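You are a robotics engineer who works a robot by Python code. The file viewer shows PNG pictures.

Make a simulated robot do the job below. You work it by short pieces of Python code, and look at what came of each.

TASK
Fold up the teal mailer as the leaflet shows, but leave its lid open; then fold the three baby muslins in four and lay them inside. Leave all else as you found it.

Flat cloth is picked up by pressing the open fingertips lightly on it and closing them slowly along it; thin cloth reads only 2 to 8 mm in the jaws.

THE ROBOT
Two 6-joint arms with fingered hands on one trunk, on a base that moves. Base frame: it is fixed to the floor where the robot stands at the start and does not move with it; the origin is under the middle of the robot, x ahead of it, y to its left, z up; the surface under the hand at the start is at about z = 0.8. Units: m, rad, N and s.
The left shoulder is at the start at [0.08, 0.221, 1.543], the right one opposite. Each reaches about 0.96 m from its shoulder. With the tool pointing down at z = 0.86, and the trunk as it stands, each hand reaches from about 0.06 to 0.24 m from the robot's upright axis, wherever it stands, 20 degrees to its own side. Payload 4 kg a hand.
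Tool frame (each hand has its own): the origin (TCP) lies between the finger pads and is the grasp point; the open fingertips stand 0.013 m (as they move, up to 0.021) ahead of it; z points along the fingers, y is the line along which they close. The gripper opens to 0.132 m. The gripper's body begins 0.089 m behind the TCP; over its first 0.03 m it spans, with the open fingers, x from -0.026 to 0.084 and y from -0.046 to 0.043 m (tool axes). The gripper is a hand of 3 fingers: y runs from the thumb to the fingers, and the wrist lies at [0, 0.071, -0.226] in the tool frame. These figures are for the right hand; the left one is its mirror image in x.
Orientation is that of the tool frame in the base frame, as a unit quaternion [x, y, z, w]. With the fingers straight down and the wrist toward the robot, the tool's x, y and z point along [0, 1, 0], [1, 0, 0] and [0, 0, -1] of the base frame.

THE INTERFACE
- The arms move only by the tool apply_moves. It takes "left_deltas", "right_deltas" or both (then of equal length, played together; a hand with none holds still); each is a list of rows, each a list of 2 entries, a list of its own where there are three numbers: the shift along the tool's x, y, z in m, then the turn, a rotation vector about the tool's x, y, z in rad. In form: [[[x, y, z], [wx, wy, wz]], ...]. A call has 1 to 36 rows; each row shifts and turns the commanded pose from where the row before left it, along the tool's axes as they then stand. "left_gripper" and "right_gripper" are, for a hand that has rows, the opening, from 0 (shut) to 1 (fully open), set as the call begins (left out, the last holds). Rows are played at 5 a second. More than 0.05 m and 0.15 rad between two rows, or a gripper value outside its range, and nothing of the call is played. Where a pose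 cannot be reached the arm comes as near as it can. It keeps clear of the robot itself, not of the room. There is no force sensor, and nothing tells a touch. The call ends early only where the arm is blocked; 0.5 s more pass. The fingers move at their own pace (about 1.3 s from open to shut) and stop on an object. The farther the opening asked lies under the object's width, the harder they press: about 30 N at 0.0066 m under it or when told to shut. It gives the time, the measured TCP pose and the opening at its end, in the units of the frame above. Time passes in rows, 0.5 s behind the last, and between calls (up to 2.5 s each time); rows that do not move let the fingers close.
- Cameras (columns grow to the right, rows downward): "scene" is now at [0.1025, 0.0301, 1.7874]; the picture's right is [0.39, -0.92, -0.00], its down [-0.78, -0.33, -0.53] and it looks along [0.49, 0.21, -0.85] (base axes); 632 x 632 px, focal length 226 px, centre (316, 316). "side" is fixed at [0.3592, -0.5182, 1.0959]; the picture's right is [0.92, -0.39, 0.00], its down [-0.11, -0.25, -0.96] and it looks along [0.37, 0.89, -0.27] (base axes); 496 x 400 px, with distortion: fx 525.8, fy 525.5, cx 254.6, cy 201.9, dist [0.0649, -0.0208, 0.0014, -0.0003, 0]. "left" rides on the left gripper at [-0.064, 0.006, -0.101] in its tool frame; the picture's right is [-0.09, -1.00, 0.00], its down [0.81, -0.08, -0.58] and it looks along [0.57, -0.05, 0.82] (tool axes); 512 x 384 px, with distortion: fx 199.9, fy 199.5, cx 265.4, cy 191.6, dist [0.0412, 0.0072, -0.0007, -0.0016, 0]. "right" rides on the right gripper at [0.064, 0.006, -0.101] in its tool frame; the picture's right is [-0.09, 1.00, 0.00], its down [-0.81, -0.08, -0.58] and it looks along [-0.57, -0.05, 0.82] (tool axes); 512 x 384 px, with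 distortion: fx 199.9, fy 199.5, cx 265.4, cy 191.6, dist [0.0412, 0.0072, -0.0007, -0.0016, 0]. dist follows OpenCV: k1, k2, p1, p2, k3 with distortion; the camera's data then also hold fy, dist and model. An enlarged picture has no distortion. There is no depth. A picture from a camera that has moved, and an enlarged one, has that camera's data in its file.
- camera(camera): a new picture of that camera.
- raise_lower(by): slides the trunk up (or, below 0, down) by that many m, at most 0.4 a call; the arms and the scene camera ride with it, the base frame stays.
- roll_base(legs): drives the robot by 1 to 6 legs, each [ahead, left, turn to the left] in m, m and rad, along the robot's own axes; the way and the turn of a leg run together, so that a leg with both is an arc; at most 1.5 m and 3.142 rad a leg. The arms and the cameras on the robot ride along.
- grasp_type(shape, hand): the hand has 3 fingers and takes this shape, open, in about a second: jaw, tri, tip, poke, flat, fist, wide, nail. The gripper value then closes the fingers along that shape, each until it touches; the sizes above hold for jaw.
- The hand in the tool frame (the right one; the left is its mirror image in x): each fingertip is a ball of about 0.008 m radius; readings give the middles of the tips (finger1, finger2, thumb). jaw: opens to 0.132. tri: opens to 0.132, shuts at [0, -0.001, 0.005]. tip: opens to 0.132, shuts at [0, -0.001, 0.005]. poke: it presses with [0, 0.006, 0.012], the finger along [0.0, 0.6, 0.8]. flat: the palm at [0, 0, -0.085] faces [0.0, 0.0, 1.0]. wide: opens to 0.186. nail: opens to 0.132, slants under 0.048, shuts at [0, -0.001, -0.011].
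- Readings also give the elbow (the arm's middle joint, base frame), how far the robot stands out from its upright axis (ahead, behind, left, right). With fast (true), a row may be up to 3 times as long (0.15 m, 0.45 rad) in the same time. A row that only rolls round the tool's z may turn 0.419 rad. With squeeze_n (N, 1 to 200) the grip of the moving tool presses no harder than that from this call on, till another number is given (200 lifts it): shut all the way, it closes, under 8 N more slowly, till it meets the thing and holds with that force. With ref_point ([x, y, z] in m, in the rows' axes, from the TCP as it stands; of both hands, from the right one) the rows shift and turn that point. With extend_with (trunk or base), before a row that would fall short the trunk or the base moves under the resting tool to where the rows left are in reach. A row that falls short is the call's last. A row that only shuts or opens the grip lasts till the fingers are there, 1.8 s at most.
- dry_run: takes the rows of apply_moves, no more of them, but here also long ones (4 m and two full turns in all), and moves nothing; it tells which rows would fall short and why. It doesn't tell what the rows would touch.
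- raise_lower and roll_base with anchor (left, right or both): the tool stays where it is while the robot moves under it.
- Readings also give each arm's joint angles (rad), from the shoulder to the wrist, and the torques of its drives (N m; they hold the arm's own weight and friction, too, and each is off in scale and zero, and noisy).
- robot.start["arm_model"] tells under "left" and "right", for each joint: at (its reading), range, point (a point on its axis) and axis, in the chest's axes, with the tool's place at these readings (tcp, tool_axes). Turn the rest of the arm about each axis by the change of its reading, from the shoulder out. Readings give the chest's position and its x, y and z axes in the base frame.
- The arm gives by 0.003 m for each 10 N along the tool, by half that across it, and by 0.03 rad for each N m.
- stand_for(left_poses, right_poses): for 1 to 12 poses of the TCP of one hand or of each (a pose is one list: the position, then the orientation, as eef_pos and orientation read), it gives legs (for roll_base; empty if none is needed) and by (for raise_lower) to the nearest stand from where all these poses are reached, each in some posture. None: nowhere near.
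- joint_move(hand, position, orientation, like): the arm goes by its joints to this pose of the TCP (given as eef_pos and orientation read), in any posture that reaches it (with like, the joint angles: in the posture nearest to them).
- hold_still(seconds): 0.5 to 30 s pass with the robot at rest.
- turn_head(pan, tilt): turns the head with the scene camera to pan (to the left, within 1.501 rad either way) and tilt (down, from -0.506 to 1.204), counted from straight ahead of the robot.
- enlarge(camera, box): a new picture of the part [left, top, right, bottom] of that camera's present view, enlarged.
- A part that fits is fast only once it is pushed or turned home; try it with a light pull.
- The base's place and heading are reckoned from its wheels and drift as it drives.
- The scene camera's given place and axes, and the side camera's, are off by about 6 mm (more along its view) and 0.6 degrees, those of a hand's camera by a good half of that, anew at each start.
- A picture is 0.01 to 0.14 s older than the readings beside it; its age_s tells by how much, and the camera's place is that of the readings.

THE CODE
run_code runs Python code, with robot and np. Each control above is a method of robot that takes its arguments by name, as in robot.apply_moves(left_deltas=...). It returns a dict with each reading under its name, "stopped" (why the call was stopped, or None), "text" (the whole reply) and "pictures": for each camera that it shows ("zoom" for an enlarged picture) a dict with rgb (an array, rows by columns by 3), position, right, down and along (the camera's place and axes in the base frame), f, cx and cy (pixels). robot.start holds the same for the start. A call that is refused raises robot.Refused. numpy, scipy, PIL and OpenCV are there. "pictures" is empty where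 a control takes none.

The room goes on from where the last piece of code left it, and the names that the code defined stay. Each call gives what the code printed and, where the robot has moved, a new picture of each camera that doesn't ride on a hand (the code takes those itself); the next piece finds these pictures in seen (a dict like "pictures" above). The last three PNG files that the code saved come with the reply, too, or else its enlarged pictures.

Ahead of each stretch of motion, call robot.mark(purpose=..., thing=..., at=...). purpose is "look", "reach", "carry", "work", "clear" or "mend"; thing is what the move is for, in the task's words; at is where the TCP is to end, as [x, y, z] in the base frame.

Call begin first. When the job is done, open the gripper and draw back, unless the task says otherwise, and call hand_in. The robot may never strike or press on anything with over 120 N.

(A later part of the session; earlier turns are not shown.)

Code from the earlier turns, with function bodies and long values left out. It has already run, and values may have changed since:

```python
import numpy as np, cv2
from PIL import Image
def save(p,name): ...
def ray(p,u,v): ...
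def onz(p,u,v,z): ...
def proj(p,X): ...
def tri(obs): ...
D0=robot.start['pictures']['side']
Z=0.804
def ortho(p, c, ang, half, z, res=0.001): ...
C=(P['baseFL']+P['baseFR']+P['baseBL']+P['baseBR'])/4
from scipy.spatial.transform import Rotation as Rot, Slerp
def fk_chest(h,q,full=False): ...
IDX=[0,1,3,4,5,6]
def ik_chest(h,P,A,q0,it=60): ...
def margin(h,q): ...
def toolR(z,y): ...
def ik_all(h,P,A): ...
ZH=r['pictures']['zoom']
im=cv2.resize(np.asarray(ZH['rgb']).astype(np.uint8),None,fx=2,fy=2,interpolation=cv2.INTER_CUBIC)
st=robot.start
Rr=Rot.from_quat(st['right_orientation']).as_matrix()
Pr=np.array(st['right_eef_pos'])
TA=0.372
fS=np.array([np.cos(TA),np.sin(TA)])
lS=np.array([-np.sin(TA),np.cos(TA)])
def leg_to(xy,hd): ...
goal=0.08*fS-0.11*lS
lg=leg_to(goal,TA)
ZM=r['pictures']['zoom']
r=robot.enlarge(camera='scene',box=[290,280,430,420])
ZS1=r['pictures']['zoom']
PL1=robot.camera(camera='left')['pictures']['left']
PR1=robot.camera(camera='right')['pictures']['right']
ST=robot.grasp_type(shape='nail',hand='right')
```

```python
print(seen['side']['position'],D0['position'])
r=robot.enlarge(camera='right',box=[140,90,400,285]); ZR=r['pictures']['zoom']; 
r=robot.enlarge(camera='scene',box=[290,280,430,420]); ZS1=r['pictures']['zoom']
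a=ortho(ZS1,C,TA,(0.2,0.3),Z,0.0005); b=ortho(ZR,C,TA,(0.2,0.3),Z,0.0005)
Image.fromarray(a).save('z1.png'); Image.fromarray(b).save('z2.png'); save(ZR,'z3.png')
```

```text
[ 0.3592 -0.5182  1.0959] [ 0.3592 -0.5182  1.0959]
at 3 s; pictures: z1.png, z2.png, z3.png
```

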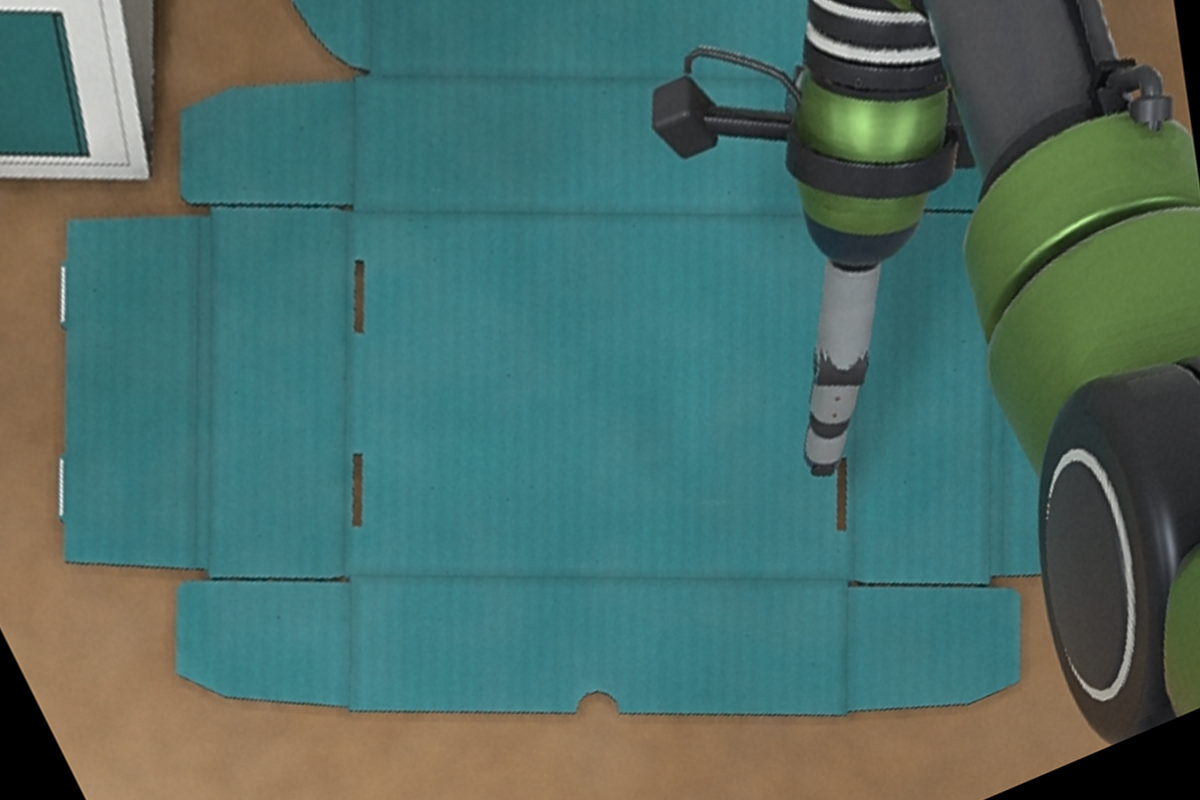

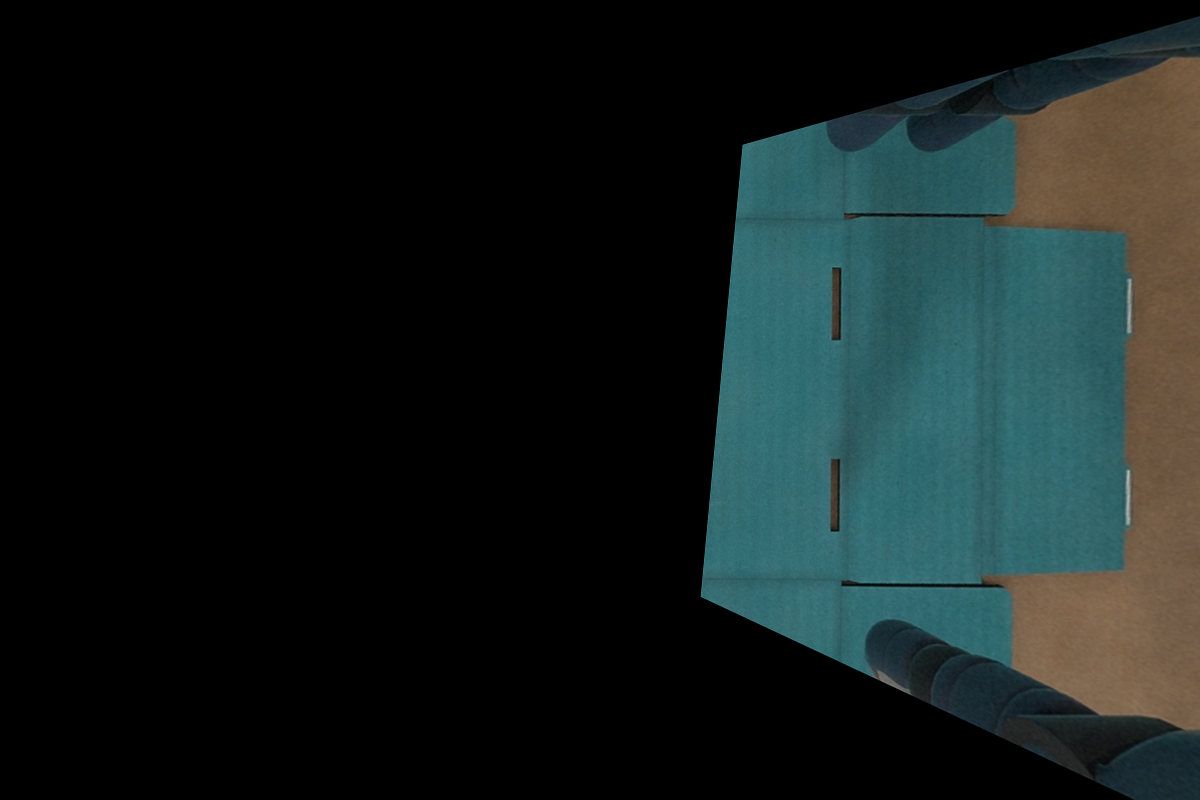

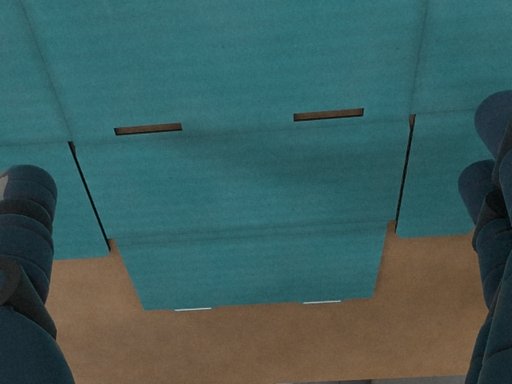

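```python
class Fr:
    def __init__(s,o,a): s.o=np.array(o,float); s.a=a; s.R=Rot.from_euler('z',a).as_matrix()
    def p(s,*x): return s.o+np.asarray(x[0] if len(x)==1 else x,float)@s.R.T
    def inv(s,X): return (np.asarray(X,float)-s.o)@s.R
    def rot(s,z,y): return s.R@toolR(z,y)
B=Fr([C[0]+0.0006,C[1]+0.0013,0.80],0.365)
def meas(h,st=None):
    st=st or ST; return np.array(st[h+'_eef_pos']),Rot.from_quat(st[h+'_orientation']).as_matrix()
CMD={h:meas(h) for h in('left','right')}
def sync(*hs):
    for h in hs or ('left','right'): CMD[h]=meas(h)
def chest(dz=0):
    hd=ST['robot x, y, heading'][2]
    return np.array(ST['chest position'])+[0,0,dz],np.array(ST['chest axes']).T
def ikw(h,P,A,q0=None,dz=0):
    c,R=chest(dz); return ik_chest(h,R.T@(P-c),R.T@A,ST[h+'_joint angles'] if q0 is None else q0)
def interp(p0,way,ds=0.04,da=0.13):
    out=[]; P0,R0=p0
    for w in way:
        P1,R1=w[:2]; n=w[2] if len(w)>2 else 1
        rv=Rot.from_matrix(R0.T@R1).as_rotvec()
        n=max(n,int(np.ceil(np.linalg.norm(P1-P0)/ds-1e-9)),int(np.ceil(np.linalg.norm(rv)/da-1e-9)))
        for k in range(1,n+1): out.append((P0+(P1-P0)*k/n,R0@Rot.from_rotvec(rv*k/n).as_matrix()))
        P0,R0=P1,R1
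    return out
def smooth(p0,way,ds=0.04,da=0.13,n=None,blend=0.03):
    # one flowing path through the via poses: corners rounded, eased at both ends
    d=[p0]+interp(p0,way,0.002,0.01)
    Ps=np.array([p for p,_ in d]); Q=Rot.from_matrix(np.array([r for _,r in d])).as_quat()
    for i in range(1,len(Q)):
        if Q[i]@Q[i-1]<0: Q[i]*=-1
    w=int(blend/0.002); X=np.c_[Ps,Q]; Y=X.copy()
    for i in range(len(X)):
        k=min(w,i,len(X)-1-i); Y[i]=X[i-k:i+k+1].mean(0)
    Rs=Rot.from_quat(Y[:,3:]); st=np.maximum(np.linalg.norm(np.diff(Y[:,:3],axis=0),axis=1)/ds,(Rs[:-1].inv()*Rs[1:]).magnitude()/da)
    s=np.r_[0,np.cumsum(st+1e-9)]; N=max(n or 0,int(np.ceil(s[-1]))+1,2)
    wt=np.ones(N); wt[0]=wt[-1]=0.5; u=np.cumsum(wt)/wt.sum()*s[-1]; u[-1]=s[-1]
    R2=Slerp(s,Rs)(u).as_matrix()
    return [(np.array([np.interp(x,s,Y[:,j]) for j in range(3)]),R2[i]) for i,x in enumerate(u)]
def rows(p0,path):
    out=[]; P0,R0=p0
    for P1,R1 in path:
        out.append([(R0.T@(P1-P0)).tolist(),Rot.from_matrix(R0.T@R1).as_rotvec().tolist()]); P0,R0=P1,R1
    return out
def check(h,path,dz=0,q0=None,show=True):
    q=np.array(ST[h+'_joint angles'] if q0 is None else q0); qs=[]; worst=0; mm=9; jump=0
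    for P,A in path:
        q2,e=ikw(h,P,A,q,dz); jump=max(jump,np.abs(q2-q).max()); q=q2; qs.append(q); worst=max(worst,e); mm=min(mm,margin(h,q))
    if show: print(h,'rows',len(path),'err %.4f margin %.2f jump %.2f'%(worst,mm,jump),'q end',q[IDX].round(2))
    return qs
def status():
    for h in('left','right'):
        P,A=meas(h); Pc,Ac=CMD[h]
        print(h,'tcp',B.inv(P).round(4),'off mm',((P-Pc)@B.R*1000).round(1),'rot',(Rot.from_matrix(A@Ac.T).as_rotvec()@B.R).round(3),'w',ST[h+'_grip_width'])
        print('   tips',[B.inv(P+A@np.array(t)).round(4).tolist() for t in ST[h+'_fingertips']],'tool',ST[h+'_fingertips'])
        print('   q',ST[h+'_joint angles'],'tq',ST[h+'_joint torques'])
    print('t',ST['t'],'stopped',ST['stopped'],'chest',ST['chest position'],ST['robot x, y, heading'])
def go(left=None,right=None,lg=None,rg=None,quiet=False,**kw):
    global ST
    ps={h:list(p) for h,p in(('left',left),('right',right)) if p is not None}
    n=max(len(p) for p in ps.values())
    for h in ps: ps[h]=ps[h]+[ps[h][-1]]*(n-len(ps[h]))
    for i in range(0,n,36):
        a=dict(kw)
        for h in ps: a[h+'_deltas']=rows(CMD[h],ps[h][i:i+36])
        if lg is not None: a['left_gripper']=lg
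        if rg is not None: a['right_gripper']=rg
        ST=robot.apply_moves(**a)
        for h in ps: CMD[h]=ps[h][i:i+36][-1]
        if ST['stopped']: print('STOPPED',ST['text']); break
    if not quiet: status()
    return ST
def dry(left=None,right=None):
    a={}
    if left is not None: a['left_deltas']=rows(CMD['left'],left)
    if right is not None: a['right_deltas']=rows(CMD['right'],right)
    if len(a)==2:
        n=max(len(v) for v in a.values())
        for k in a: a[k]=a[k]+[[[0,0,0],[0,0,0]]]*(n-len(a[k]))
    print(robot.dry_run(**a)['text'])
def spheres(h,P,A,q=None,w=0.04,dz=0):
    sx=1 if h=='right' else -1; yt=w/2+0.008; f=yt/0.075
    L=[]
    for x,sg in((0.012,1),(-0.012,1),(0,-1)):
        ch=np.array([[x,sg*0.03,-0.089],[x,sg*(0.025+0.034*f),-0.04],[x,sg*(0.008+0.063*f),-0.014],[x,sg*yt,0.004]])
        for i,(r,k) in enumerate(((0.011,5),(0.0095,3),(0.008,3))):
            for t in np.linspace(0,1,k): L.append([*(ch[i]*(1-t)+ch[i+1]*t),r])
    L+= [[0,-0.014,-0.115,0.031],[0,0.015,-0.113,0.031],[0,0,-0.13,0.036],[0,0.02,-0.16,0.036],[0,0.04,-0.185,0.04],[0,0.071,-0.226,0.06],[sx*0.07,0.006,-0.108,0.02],[sx*0.045,0.006,-0.115,0.015],[-sx*0.033,0.008,-0.12,0.015]]
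    L=np.array(L); S=np.c_[P+L[:,:3]@A.T,L[:,3]]
    if q is not None:
        c,R=chest(dz); _,_,pts,_=fk_chest(h,q,True); pts=c+pts@R.T
        S=np.r_[S,[[*(pts[5]*(1-t)+pts[3]*t),0.055] for t in np.linspace(0.15,1,7)]]
    return S
def gap(S1,S2): return (np.linalg.norm(S1[:,None,:3]-S2[None,:,:3],axis=2)-S1[:,None,3]-S2[None,:,3]).min()
d2r=np.pi/180
def tilt(tau,az):
    # thumb low, hand tilted by tau so that it points toward azimuth az (box frame)
    a=np.array([np.cos(az*d2r),np.sin(az*d2r),0]); u=np.array([0,0,1.])
    return B.rot(a*np.sin(tau*d2r)-u*np.cos(tau*d2r),a*np.cos(tau*d2r)+u*np.sin(tau*d2r))
RLh=tilt(-8,90); RRs=tilt(30,0)
for dz in (0,-0.05,-0.1,-0.15):
    print(dz)
    pl=smooth(CMD['left'],[(B.p(0,0.075,0.06),RLh),(B.p(0,0.075,0.03),RLh)]); ql=check('left',pl,dz)
    pr=smooth(CMD['right'],[(B.p(-0.16,-0.05,0.07),RRs),(B.p(-0.16,-0.05,0.04),RRs)]); qr=check('right',pr,dz)
    check('right',interp(pr[-1],[(B.p(-0.16,-0.05,0.02),RRs),(B.p(-0.04,-0.05,0.065),RRs)]),dz,qr[-1])
```

```text
0
left rows 14 err 0.0000 margin 0.00 jump 0.16 q end [-0.09  0.34  0.87  0.89 -1.27  1.35]
right rows 6 err 0.0053 margin 0.00 jump 0.29 q end [-0.61 -0.17  1.57  0.1  -1.54  0.6 ]
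right rows 5 err 0.0000 margin 0.40 jump 0.08 q end [-0.44  0.09  1.36  0.07 -1.61  0.44]
-0.05
left rows 14 err 0.0720 margin 0.00 jump 0.24 q end [-0.09  0.27  1.13  0.85 -1.39  1.5 ]
right rows 6 err 0.0661 margin 0.00 jump 0.38 q end [-0.61 -0.2   1.74  0.1  -1.69  0.62]
right rows 5 err 0.0000 margin 0.24 jump 0.07 q end [-0.44  0.07  1.53  0.08 -1.76  0.45]
-0.1
left rows 14 err 0.1411 margin 0.00 jump 0.45 q end [-0.09  0.23  1.32  0.84 -1.5   1.62]
right rows 6 err 0.1270 margin 0.00 jump 0.57 q end [-0.61 -0.21  1.9   0.1  -1.83  0.63]
right rows 5 err 0.0000 margin 0.10 jump 0.07 q end [-0.44  0.07  1.68  0.08 -1.91  0.46]
-0.15
left rows 14 err 0.2148 margin 0.00 jump 0.62 q end [-0.09  0.23  1.48  0.83 -1.59  1.73]
right rows 6 err 0.1918 margin 0.00 jump 0.74 q end [-0.61 -0.2   2.03  0.11 -1.98  0.65]
right rows 5 err 0.0150 margin 0.00 jump 0.08 q end [-0.44  0.09  1.8   0.08 -2.01  0.48]
at 3 s; pictures: none, as the robot has not moved
```

```python
def fkw(h,q,dz=0):
    c,R=chest(dz); p,a=fk_chest(h,q); return c+R@p,R@a
def jway(h,p0,p1,q0=None,q1=None,n=12,lift=0.0):
    q0,_=ikw(h,*p0,q0); 
    if q1 is None: q1=check(h,interp(p0,[p1]),0,q0,False)[-1]
    q1,e=ikw(h,*p1,q1); assert e<2e-3,e
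    out=[]
    for t in np.linspace(0,1,n+1)[1:-1]:
        P,A=fkw(h,q0+(q1-q0)*t); out.append((P+[0,0,lift*np.sin(np.pi*t)],A))
    return out+[p1]
pl=smooth(CMD['left'],jway('left',CMD['left'],(B.p(0,0.075,0.045),RLh))+[(B.p(0,0.075,0.025),RLh)],blend=0.015); ql=check('left',pl)
pr=smooth(CMD['right'],jway('right',CMD['right'],(B.p(-0.155,-0.05,0.035),RRs)),n=len(pl)); qr=check('right',pr)
for a,b,qa,qb in zip(pl,pr,ql,qr): print(B.inv(a[0]).round(3),B.inv(b[0]).round(3),round(gap(spheres('left',*a,qa,0.06),spheres('right',*b,qb,0.06)),3))
dry(pl,pr)
```

```text
left rows 15 err 0.0000 margin 0.10 jump 0.15 q end [-0.09  0.35  0.84  0.89 -1.25  1.33]
right rows 15 err 0.0000 margin 0.02 jump 0.06 q end [-0.6  -0.16  1.54  0.1  -1.53  0.59]
[0.001 0.406 0.092] [ 0.003 -0.095  0.093] 0.319
[0.017 0.382 0.082] [-0.005 -0.089  0.083] 0.288
[0.03  0.357 0.073] [-0.013 -0.083  0.074] 0.261
[0.04  0.332 0.066] [-0.022 -0.077  0.065] 0.238
[0.047 0.306 0.061] [-0.032 -0.072  0.057] 0.22
[0.05  0.281 0.056] [-0.043 -0.067  0.05 ] 0.208
[0.051 0.256 0.051] [-0.055 -0.063  0.043] 0.191
[0.049 0.231 0.048] [-0.067 -0.059  0.038] 0.171
[0.045 0.205 0.045] [-0.08  -0.056  0.033] 0.157
[0.039 0.18  0.043] [-0.093 -0.053  0.03 ] 0.148
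[0.032 0.155 0.042] [-0.107 -0.051  0.029] 0.145
[0.023 0.13  0.042] [-0.121 -0.05   0.029] 0.143
[0.013 0.105 0.043] [-0.135 -0.05   0.03 ] 0.131
[0.002 0.08  0.042] [-0.148 -0.05   0.033] 0.122
[-0.     0.075  0.025] [-0.155 -0.05   0.035] 0.124
every row is in reach
left fingertips at the last pose, as now bent (base frame): [[0.574, 0.266, 0.811], [0.552, 0.257, 0.811], [0.616, 0.124, 0.832]]
right fingertips at the last pose, as now bent (base frame): [[0.547, 0.057, 0.869], [0.555, 0.034, 0.869], [0.43, -0.001, 0.795]]
at 3 s; pictures: scene, side
```

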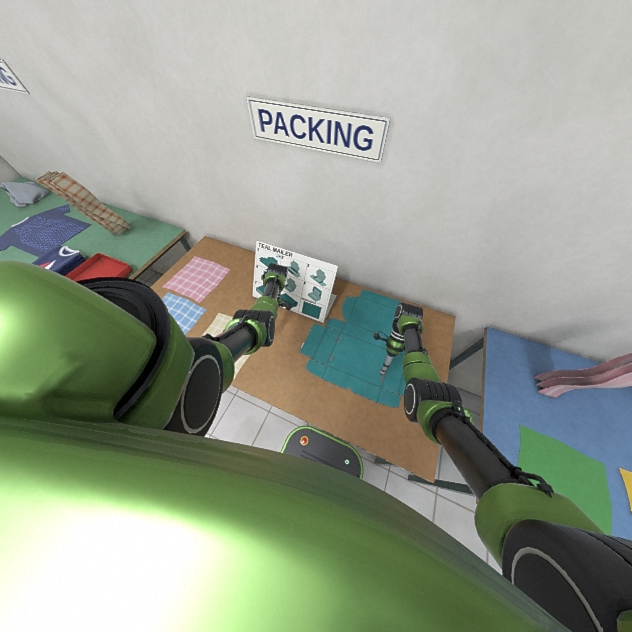

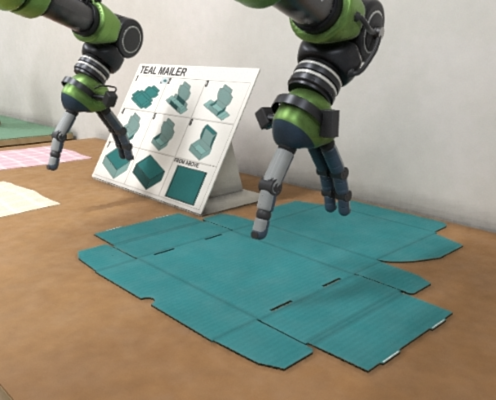

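```python
wl=jway('left',CMD['left'],(B.p(0,0.075,0.04),RLh))
wl=[(B.p(B.inv(P)*[0.3,1,1]),A) for P,A in wl]
pl=smooth(CMD['left'],wl+[(B.p(0,0.075,0.024),RLh)],blend=0.015); ql=check('left',pl)
pr=smooth(CMD['right'],jway('right',CMD['right'],(B.p(-0.155,-0.05,0.032),RRs),lift=0.012),n=len(pl)); qr=check('right',pr)
robot.mark(purpose='reach',thing='teal mailer: base and front wall',at=pr[-1][0].tolist())
go(pl,pr,lg=0.0,rg=0.3)
def snap(cam,box=None,name=None):
    p=robot.enlarge(camera=cam,box=[int(x) for x in box])['pictures']['zoom'] if box is not None else robot.camera(camera=cam)['pictures'][cam]
    if name: save(p,name)
    return p
def around(cam,X,half):
    p=robot.camera(camera=cam)['pictures'][cam]; u,v=proj(p,X); H,W=p['rgb'].shape[:2]; hy=half*H/W
    u=np.clip(u,half,W-half); v=np.clip(v,hy,H-hy)
    return [u-half,v-hy,u+half,v+hy]
snap('right',None,'z1.png'); snap('side',around('side',B.p(-0.165,-0.05,0.035),60),'z2.png'); snap('left',None,'z3.png');
```

```text
left rows 15 err 0.0000 margin 0.08 jump 0.15 q end [-0.09  0.35  0.83  0.9  -1.25  1.33]
right rows 15 err 0.0000 margin 0.02 jump 0.06 q end [-0.6  -0.15  1.53  0.1  -1.52  0.59]
left tcp [-0.0018  0.0741  0.0247] off mm [-1.8 -0.9  0.7] rot [ 0.001 -0.001  0.002] w 0.0136
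   tips [[0.0101, 0.0891, 0.0174], [-0.013, 0.0893, 0.0175], [-0.0024, 0.0579, 0.0236]] tool [[-0.0119, 0.0158, 0.0052], [0.0112, 0.016, 0.005], [0.0006, -0.0159, 0.0033]]
   q [-0.098, 0.328, 0.0, 0.867, 0.892, -1.253, 1.34] tq [-0.82, 15.0, 0.1, 5.55, 0.53, -0.16, -0.24]
right tcp [-0.1564 -0.05    0.0324] off mm [-1.4  0.   0.4] rot [ 0.001 -0.001 -0.003] w 0.0403
   tips [[-0.138, -0.0378, 0.0564], [-0.1383, -0.0619, 0.0563], [-0.1877, -0.0503, 0.0277]] tool [[0.0122, 0.0279, -0.0116], [-0.0119, 0.0277, -0.0116], [-0.0004, -0.0294, -0.0116]]
   q [-0.602, -0.164, 0.0, 1.541, 0.099, -1.517, 0.599] tq [-0.37, 6.3, -1.63, 6.37, -0.02, 0.02, -0.1]
t 7.1 stopped None chest [0.1155, -0.0712, 1.543] [0.1107, -0.0739, 0.374]
at 7 s; pictures: scene, side, z1.png, z2.png, z3.png
```

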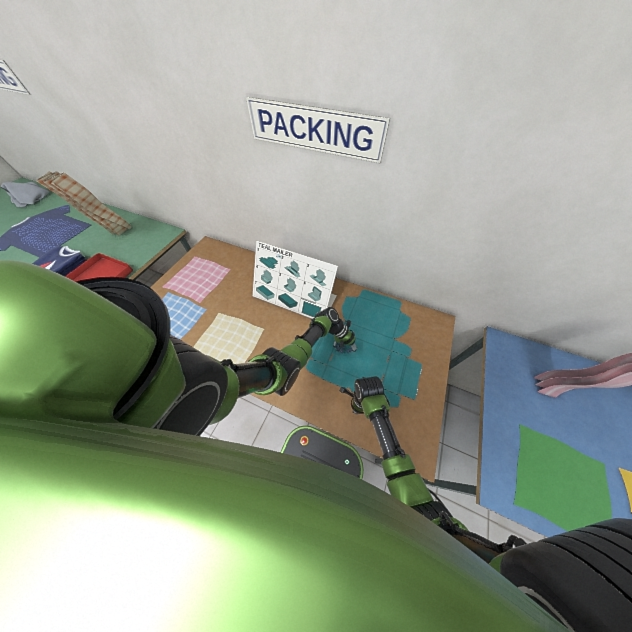

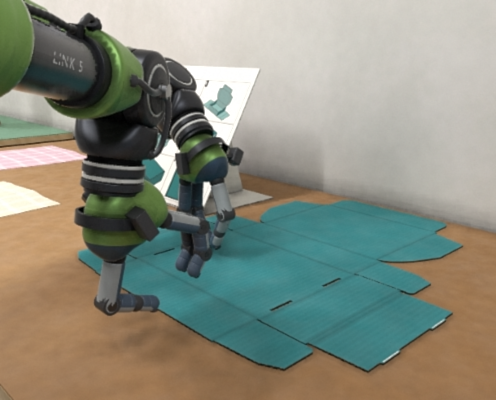

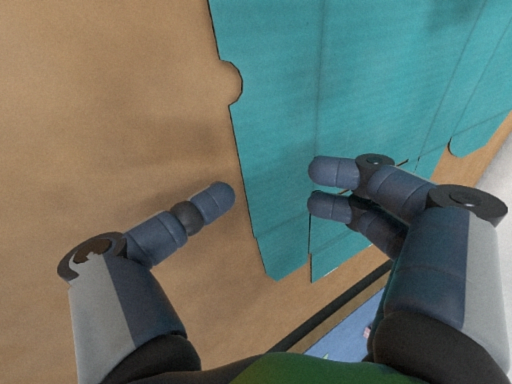

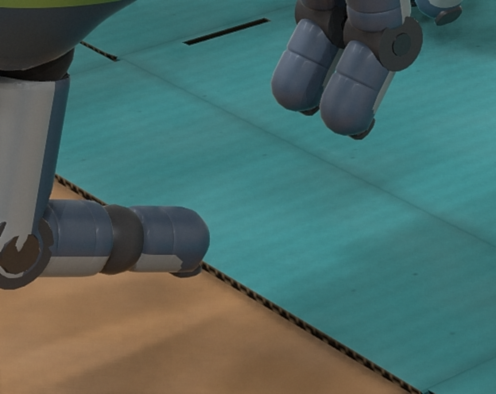

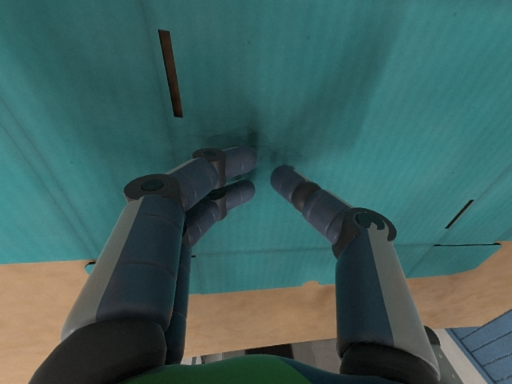

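```python
def tipw(h,i): 
    P,A=meas(h); return P+A@np.array(ST[h+'_fingertips'][i])
def big(p,k=2): return cv2.resize(np.asarray(p['rgb']).astype(np.uint8),None,fx=k,fy=k,interpolation=cv2.INTER_CUBIC)
def gam(im,g=0.6): return (255*(im/255.)**g).astype(np.uint8)
p=snap('side',around('side',tipw('right',2)+B.R@[-0.015,0,0],41)); im=gam(big(p,2.4))
c=tipw('right',2)
for dx in np.arange(-0.06,0.0151,0.005):
    for dz in np.arange(-0.015,0.0151,0.005):
        u,v=(proj(p,c+B.R@[dx,0,dz])+0.5)*2.4; cv2.circle(im,(int(u),int(v)),2,(255,0,0) if abs(dx)+abs(dz)>1e-6 else (0,255,0),-1)
Image.fromarray(im).save('z1.png')
p=snap('side',around('side',tipw('right',1)+[0,0,0.015],41)); Image.fromarray(gam(big(p,2.4))).save('z2.png')
p=snap('left',[150,120,400,290]); Image.fromarray(gam(big(p,2))).save('z3.png')
```

```text
at 7 s; pictures: z1.png, z2.png, z3.png
```

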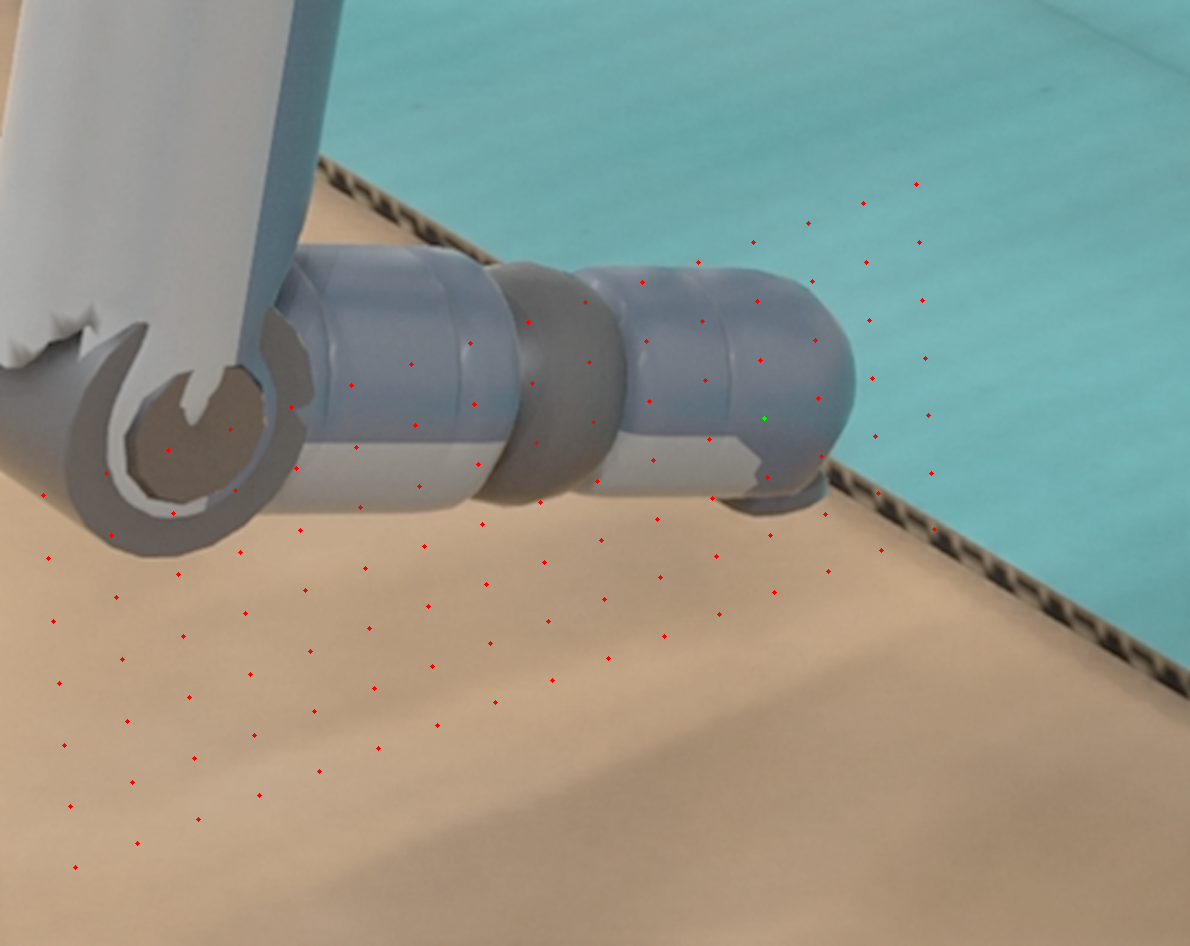

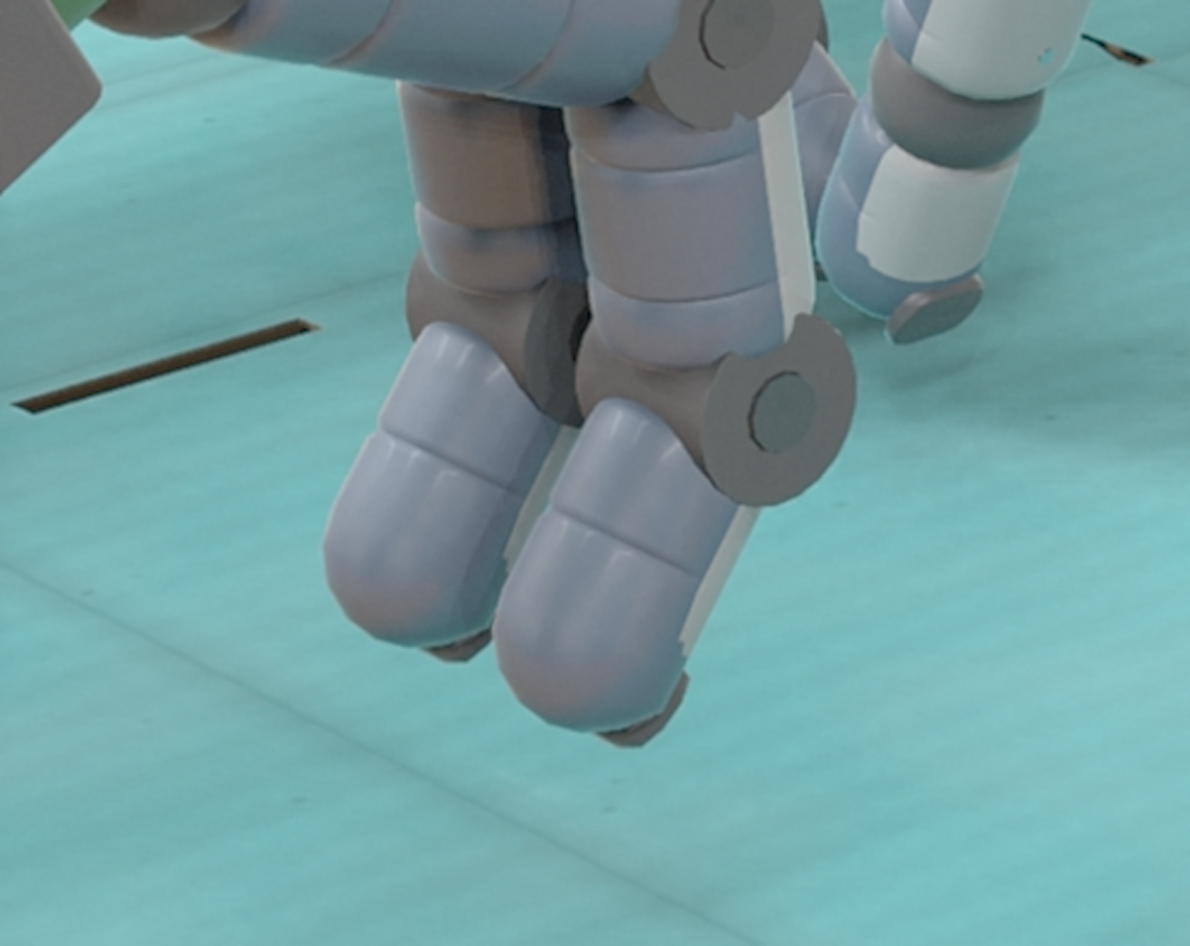

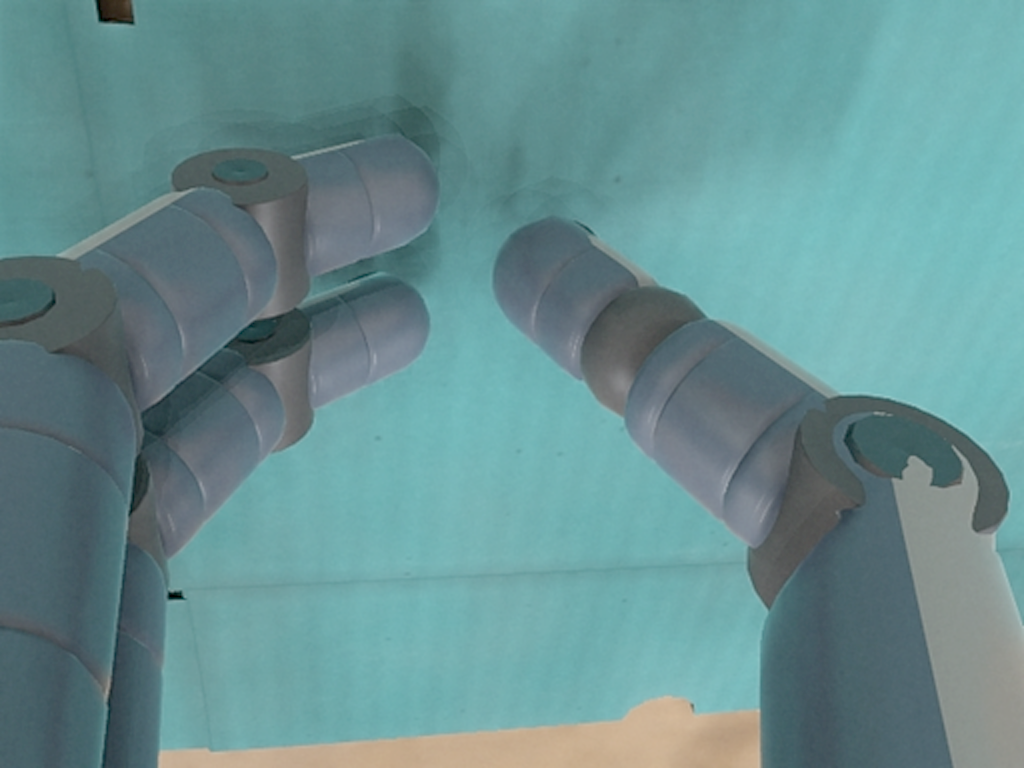

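```python
TH=np.array([0,-0.0294,-0.0116])   # right thumb tip in the tool frame (nail, 0.3)
def at(pt,R,off): return (B.p(pt)-R@np.asarray(off),R)
pl=interp(CMD['left'],[(B.p(0,0.075,0.016),RLh,3)])
pr=interp(CMD['right'],[(*at([-0.171,-0.05,0.012],RRs,TH),3)])
robot.mark(purpose='reach',thing='teal mailer: base and front wall',at=pr[-1][0].tolist())
go(pl,pr)
snap('right',[150,90,350,240],'z1.png'); snap('side',around('side',tipw('right',2),41),'z2.png'); snap('left',[150,120,400,290],'z3.png');
```

```text
left tcp [-0.0012  0.0747  0.0178] off mm [-1.2 -0.3  1.8] rot [ 0.001 -0.003  0.002] w 0.0
   tips [[0.011, 0.0759, 0.0138], [-0.013, 0.0748, 0.0146], [-0.001, 0.0764, 0.0173]] tool [[-0.0122, 0.0018, 0.0038], [0.0118, 0.0006, 0.0031], [-0.0002, 0.0018, 0.0003]]
   q [-0.096, 0.344, 0.0, 0.819, 0.899, -1.234, 1.314] tq [-0.61, 14.61, 0.14, 5.83, 0.53, -0.14, -0.2]
right tcp [-0.1416 -0.0501  0.0176] off mm [-1.8 -0.1  0.9] rot [ 0.001 -0.001 -0.003] w 0.0403
   tips [[-0.1232, -0.0379, 0.0416], [-0.1234, -0.062, 0.0415], [-0.1728, -0.0504, 0.0129]] tool [[0.0122, 0.0279, -0.0116], [-0.0119, 0.0277, -0.0116], [-0.0004, -0.0294, -0.0116]]
   q [-0.574, -0.119, 0.0, 1.452, 0.096, -1.475, 0.569] tq [-0.04, 6.8, -1.57, 6.47, -0.1, 0.08, -0.11]
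t 8.7 stopped None chest [0.1156, -0.0711, 1.543] [0.1107, -0.0739, 0.374]
at 9 s; pictures: scene, side, z1.png, z2.png, z3.png
```

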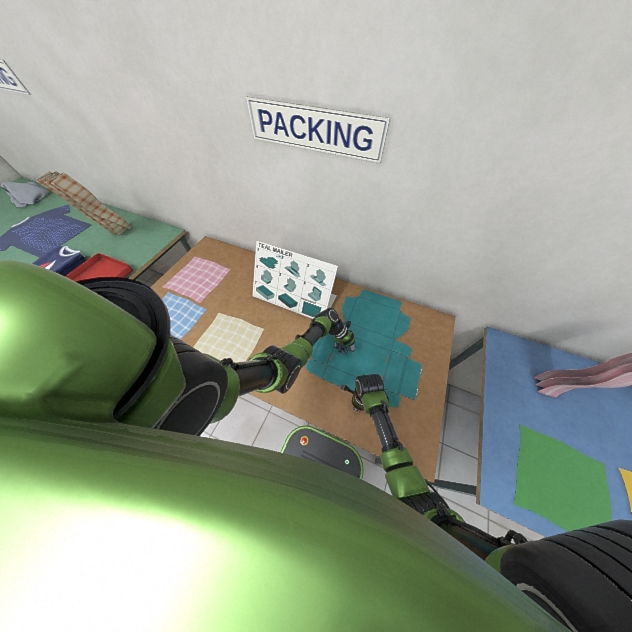

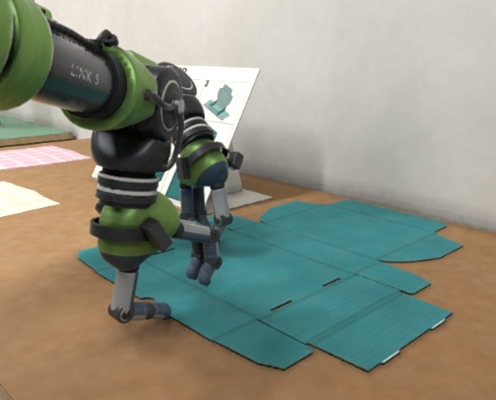

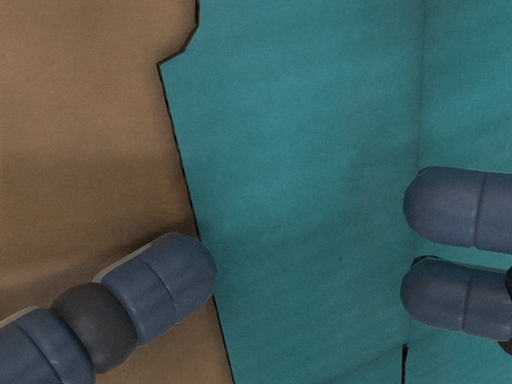

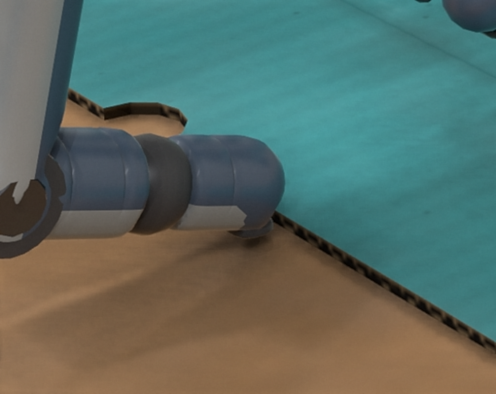

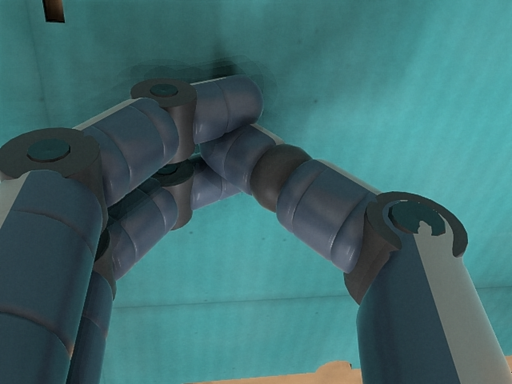

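```python
pl=interp(CMD['left'],[(B.p(0,0.075,0.0125),RLh,2)])
pr=interp(CMD['right'],[(*at([-0.169,-0.05,0.008],RRs,TH),2)])
go(pl,pr)
snap('right',[150,90,350,240],'z1.png'); snap('side',around('side',tipw('right',2),41),'z2.png'); snap('left',[150,120,400,290],'z3.png');
```

```text
left tcp [-0.0014  0.0743  0.0147] off mm [-1.4 -0.7  2.2] rot [ 0.001 -0.003  0.002] w 0.0
   tips [[0.0108, 0.0756, 0.0107], [-0.0132, 0.0745, 0.0115], [-0.0012, 0.0761, 0.0142]] tool [[-0.0122, 0.0018, 0.0038], [0.0118, 0.0006, 0.0031], [-0.0002, 0.0018, 0.0003]]
   q [-0.098, 0.353, 0.0, 0.796, 0.904, -1.225, 1.302] tq [-1.31, 14.58, 0.05, 5.26, 0.56, -0.06, -0.31]
right tcp [-0.1395 -0.0497  0.0137] off mm [-1.7  0.3  1. ] rot [ 0.001 -0.001 -0.003] w 0.04
   tips [[-0.1211, -0.0375, 0.0377], [-0.1214, -0.0616, 0.0376], [-0.1707, -0.05, 0.009]] tool [[0.0122, 0.0279, -0.0116], [-0.0119, 0.0277, -0.0116], [-0.0004, -0.0294, -0.0116]]
   q [-0.572, -0.11, 0.0, 1.431, 0.096, -1.464, 0.564] tq [-0.21, 7.23, -1.16, 6.15, 0.01, 0.07, -0.1]
t 9.5 stopped None chest [0.1153, -0.0712, 1.5431] [0.1107, -0.0739, 0.374]
at 10 s; pictures: scene, side, z1.png, z2.png, z3.png
```

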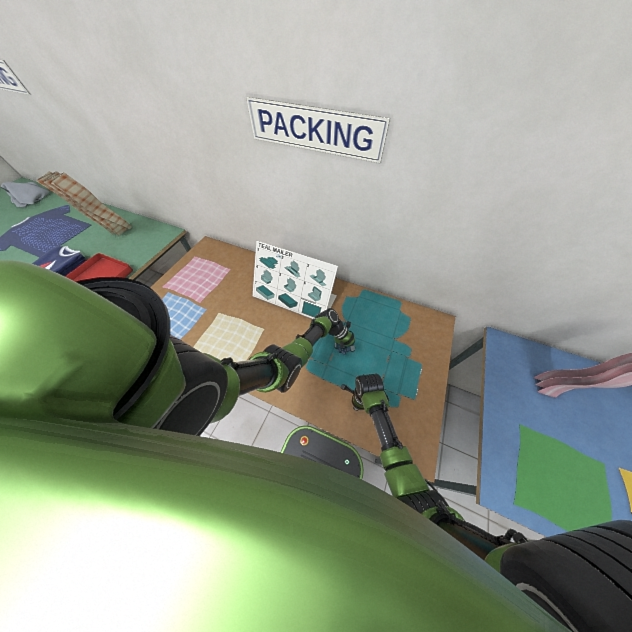

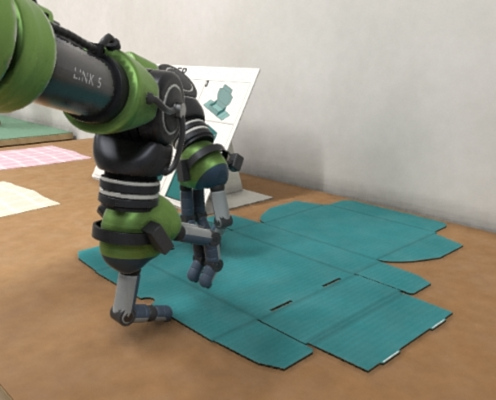

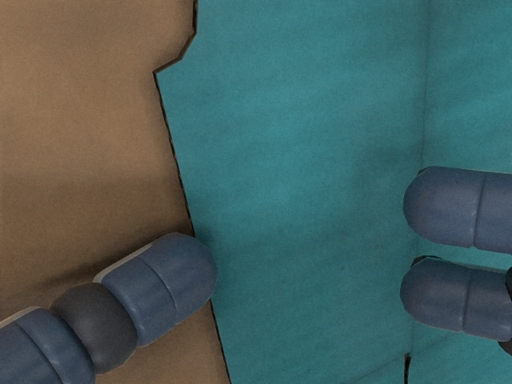

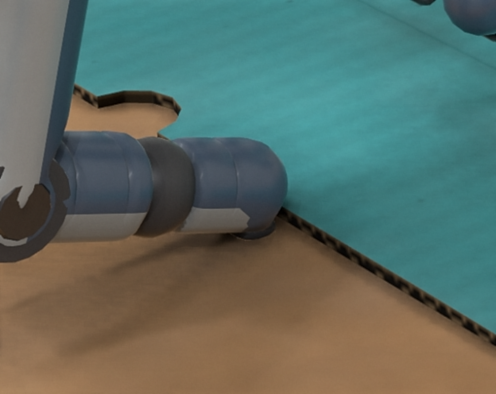

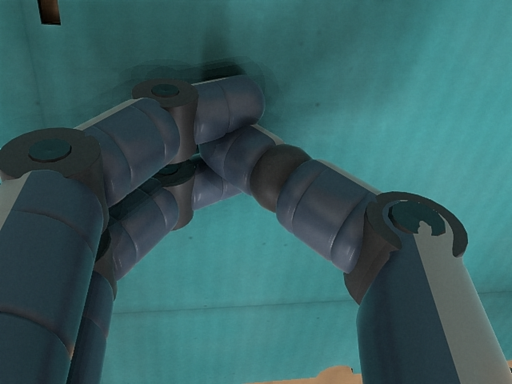

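```python
pl=interp(CMD['left'],[(B.p(0,0.075,0.009),RLh,2)])
pr=interp(CMD['right'],[(*at([-0.168,-0.05,0.0055],RRs,TH),2)])
go(pl,pr)
snap('right',[150,90,350,240],'z1.png'); snap('side',around('side',tipw('right',2),41),'z2.png'); snap('left',[150,120,400,290],'z3.png');
```

```text
left tcp [-0.0014  0.0749  0.014 ] off mm [-1.4 -0.1  5. ] rot [ 0.001 -0.003  0.002] w 0.0
   tips [[0.0107, 0.0746, 0.0121], [-0.0133, 0.0752, 0.0128], [-0.0012, 0.0766, 0.0135]] tool [[-0.0121, 0.0, 0.002], [0.0119, 0.0005, 0.0011], [-0.0002, 0.0018, 0.0003]]
   q [-0.096, 0.361, 0.0, 0.778, 0.908, -1.218, 1.293] tq [-1.24, 13.18, 0.45, 3.94, 0.23, 0.4, -0.43]
right tcp [-0.1397 -0.05    0.0122] off mm [-3. -0.  2.] rot [ 0.003 -0.    -0.002] w 0.0397
   tips [[-0.1213, -0.0379, 0.0362], [-0.1216, -0.062, 0.0361], [-0.1705, -0.0501, 0.0099]] tool [[0.0122, 0.0279, -0.0116], [-0.0119, 0.0277, -0.0116], [-0.0002, -0.0278, -0.0134]]
   q [-0.567, -0.105, 0.0, 1.421, 0.098, -1.461, 0.559] tq [0.21, 7.18, -1.58, 5.13, -0.22, 0.1, -0.12]
t 10.3 stopped None chest [0.1135, -0.0715, 1.5432] [0.1107, -0.0739, 0.374]
at 10 s; pictures: scene, side, z1.png, z2.png, z3.png
```

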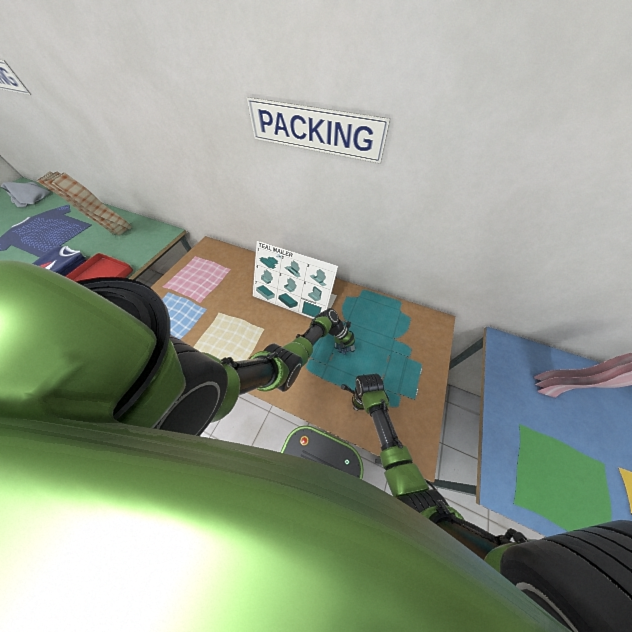

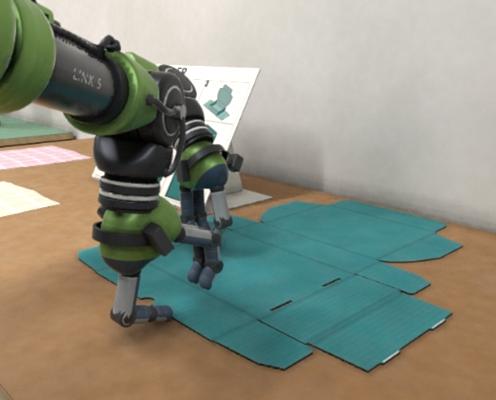

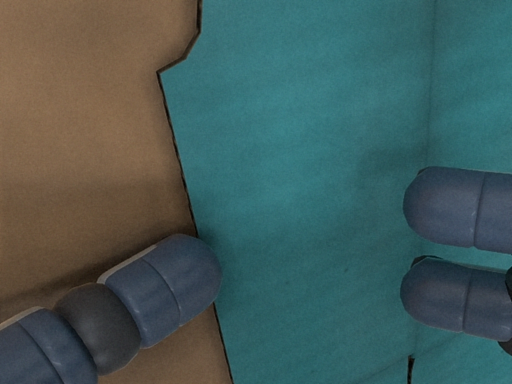

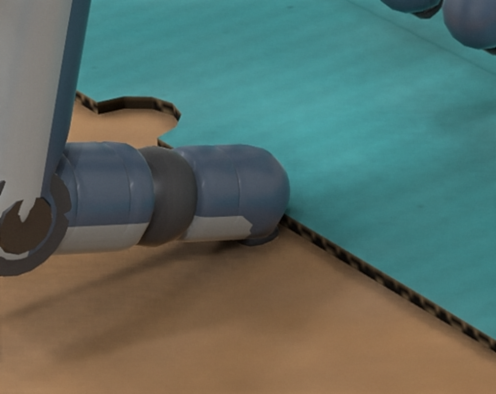

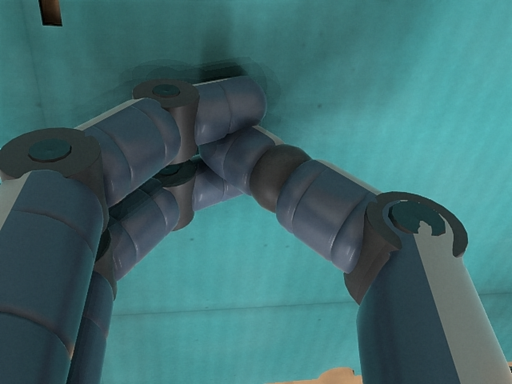

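```python
p=snap('right',[150,90,350,240])
print([B.inv(onz(p,u,v,0.803)).round(4) for u,v in((161,73),(197,233),(233,383),(430,100))], proj(p,tipw('right',2)), proj(p,tipw('right',0)), proj(p,tipw('right',1)))
pl=interp(CMD['left'],[(B.p(0,0.075,0.006),RLh,2)])
pr=interp(CMD['right'],[(*at([-0.158,-0.05,0.0055],RRs,TH),4)])
robot.mark(purpose='work',thing='teal mailer: front wall',at=pr[-1][0].tolist())
go(pl,pr)
snap('right',[150,90,350,240],'z1.png'); snap('side',around('side',tipw('right',2),41),'z2.png');
```

```text
[array([-0.1587, -0.0094,  0.003 ]), array([-0.1592, -0.0448,  0.003 ]), array([-0.1592, -0.095 ,  0.003 ]), array([-0.0912, -0.0311,  0.003 ])] [164.483  284.9595] [427.6949 209.7327] [420.7251 302.9191]
left tcp [0.0003 0.0746 0.0134] off mm [ 0.3 -0.4  7.4] rot [-0.    -0.007  0.002] w 0.0
   tips [[0.0124, 0.0744, 0.0115], [-0.0116, 0.0749, 0.0122], [0.0002, 0.0773, 0.0136]] tool [[-0.0121, 0.0, 0.002], [0.0119, 0.0005, 0.0011], [0.0001, 0.0026, -0.0006]]
   q [-0.096, 0.37, 0.0, 0.759, 0.911, -1.211, 1.283] tq [-2.1, 8.1, 0.11, 2.12, -0.3, -0.2, -0.09]
right tcp [-0.1333 -0.0509  0.0135] off mm [-6.6 -0.9  3.3] rot [ 0.002  0.009 -0.003] w 0.0415
   tips [[-0.1147, -0.0388, 0.0374], [-0.1149, -0.0629, 0.0372], [-0.166, -0.0504, 0.0094]] tool [[0.0122, 0.0279, -0.0116], [-0.0119, 0.0277, -0.0116], [0.0003, -0.0305, -0.0125]]
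   q [-0.552, -0.086, 0.0, 1.405, 0.099, -1.477, 0.543] tq [0.83, 10.57, -1.46, 5.67, -0.85, 1.83, -0.16]
t 11.3 stopped None chest [0.1123, -0.0725, 1.5432] [0.1107, -0.074, 0.374]
at 11 s; pictures: scene, side, z1.png, z2.png
```

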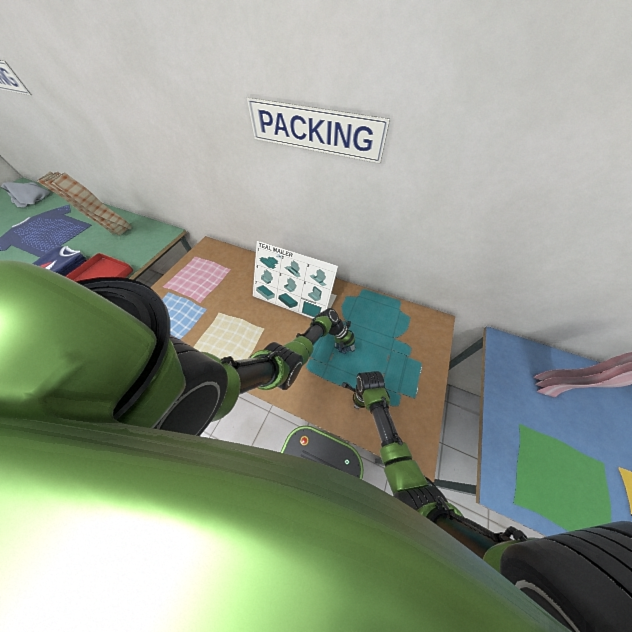

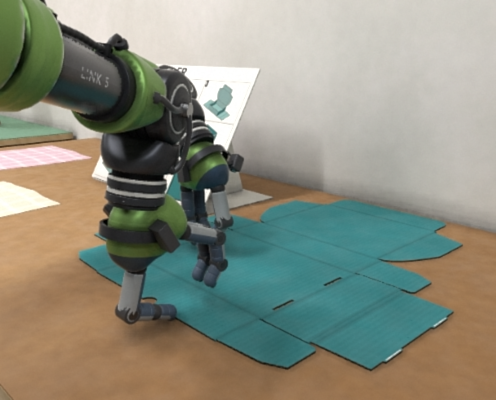

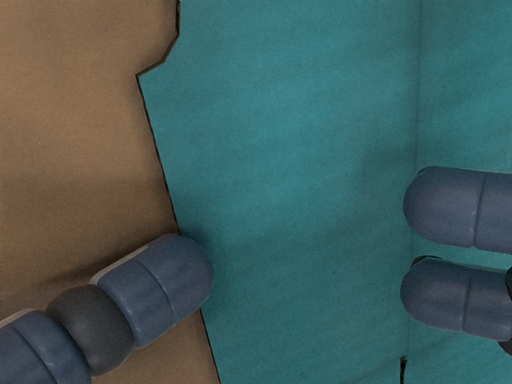

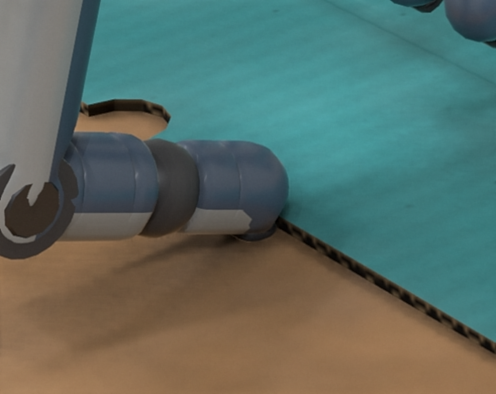

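```python
pr=interp(CMD['right'],[(*at([-0.1595,-0.05,0.012],RRs,TH),2),(*at([-0.159,-0.05,0.018],RRs,TH),2),(*at([-0.1575,-0.05,0.025],RRs,TH),2)])
robot.mark(purpose='work',thing='teal mailer: front wall',at=pr[-1][0].tolist())
go(None,pr)
snap('right',[150,90,350,240],'z1.png'); snap('side',around('side',tipw('right',2),41),'z2.png');
```

```text
left tcp [0.0008 0.0742 0.0134] off mm [ 0.8 -0.8  7.4] rot [ 0.    -0.005  0.002] w 0.0
   tips [[0.0129, 0.074, 0.0115], [-0.0111, 0.0745, 0.0122], [0.0007, 0.0769, 0.0136]] tool [[-0.0121, 0.0, 0.002], [0.0119, 0.0005, 0.0011], [0.0001, 0.0026, -0.0006]]
   q [-0.096, 0.367, 0.0, 0.766, 0.909, -1.213, 1.286] tq [-1.38, 9.14, 0.31, 1.68, -0.62, 0.12, -0.2]
right tcp [-0.1284 -0.0499  0.031 ] off mm [-2.2  0.1  1.3] rot [ 0.001 -0.001 -0.003] w 0.0391
   tips [[-0.1101, -0.0378, 0.055], [-0.1103, -0.0619, 0.0549], [-0.1588, -0.0493, 0.0277]] tool [[0.0122, 0.0279, -0.0116], [-0.0119, 0.0277, -0.0116], [0.0005, -0.0279, -0.0124]]
   q [-0.552, -0.098, 0.0, 1.471, 0.093, -1.518, 0.55] tq [-1.05, 7.24, -1.4, 6.77, -0.06, 0.01, -0.04]
t 13.1 stopped None chest [0.1141, -0.0719, 1.5431] [0.1108, -0.0739, 0.374]
at 13 s; pictures: scene, side, z1.png, z2.png
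```

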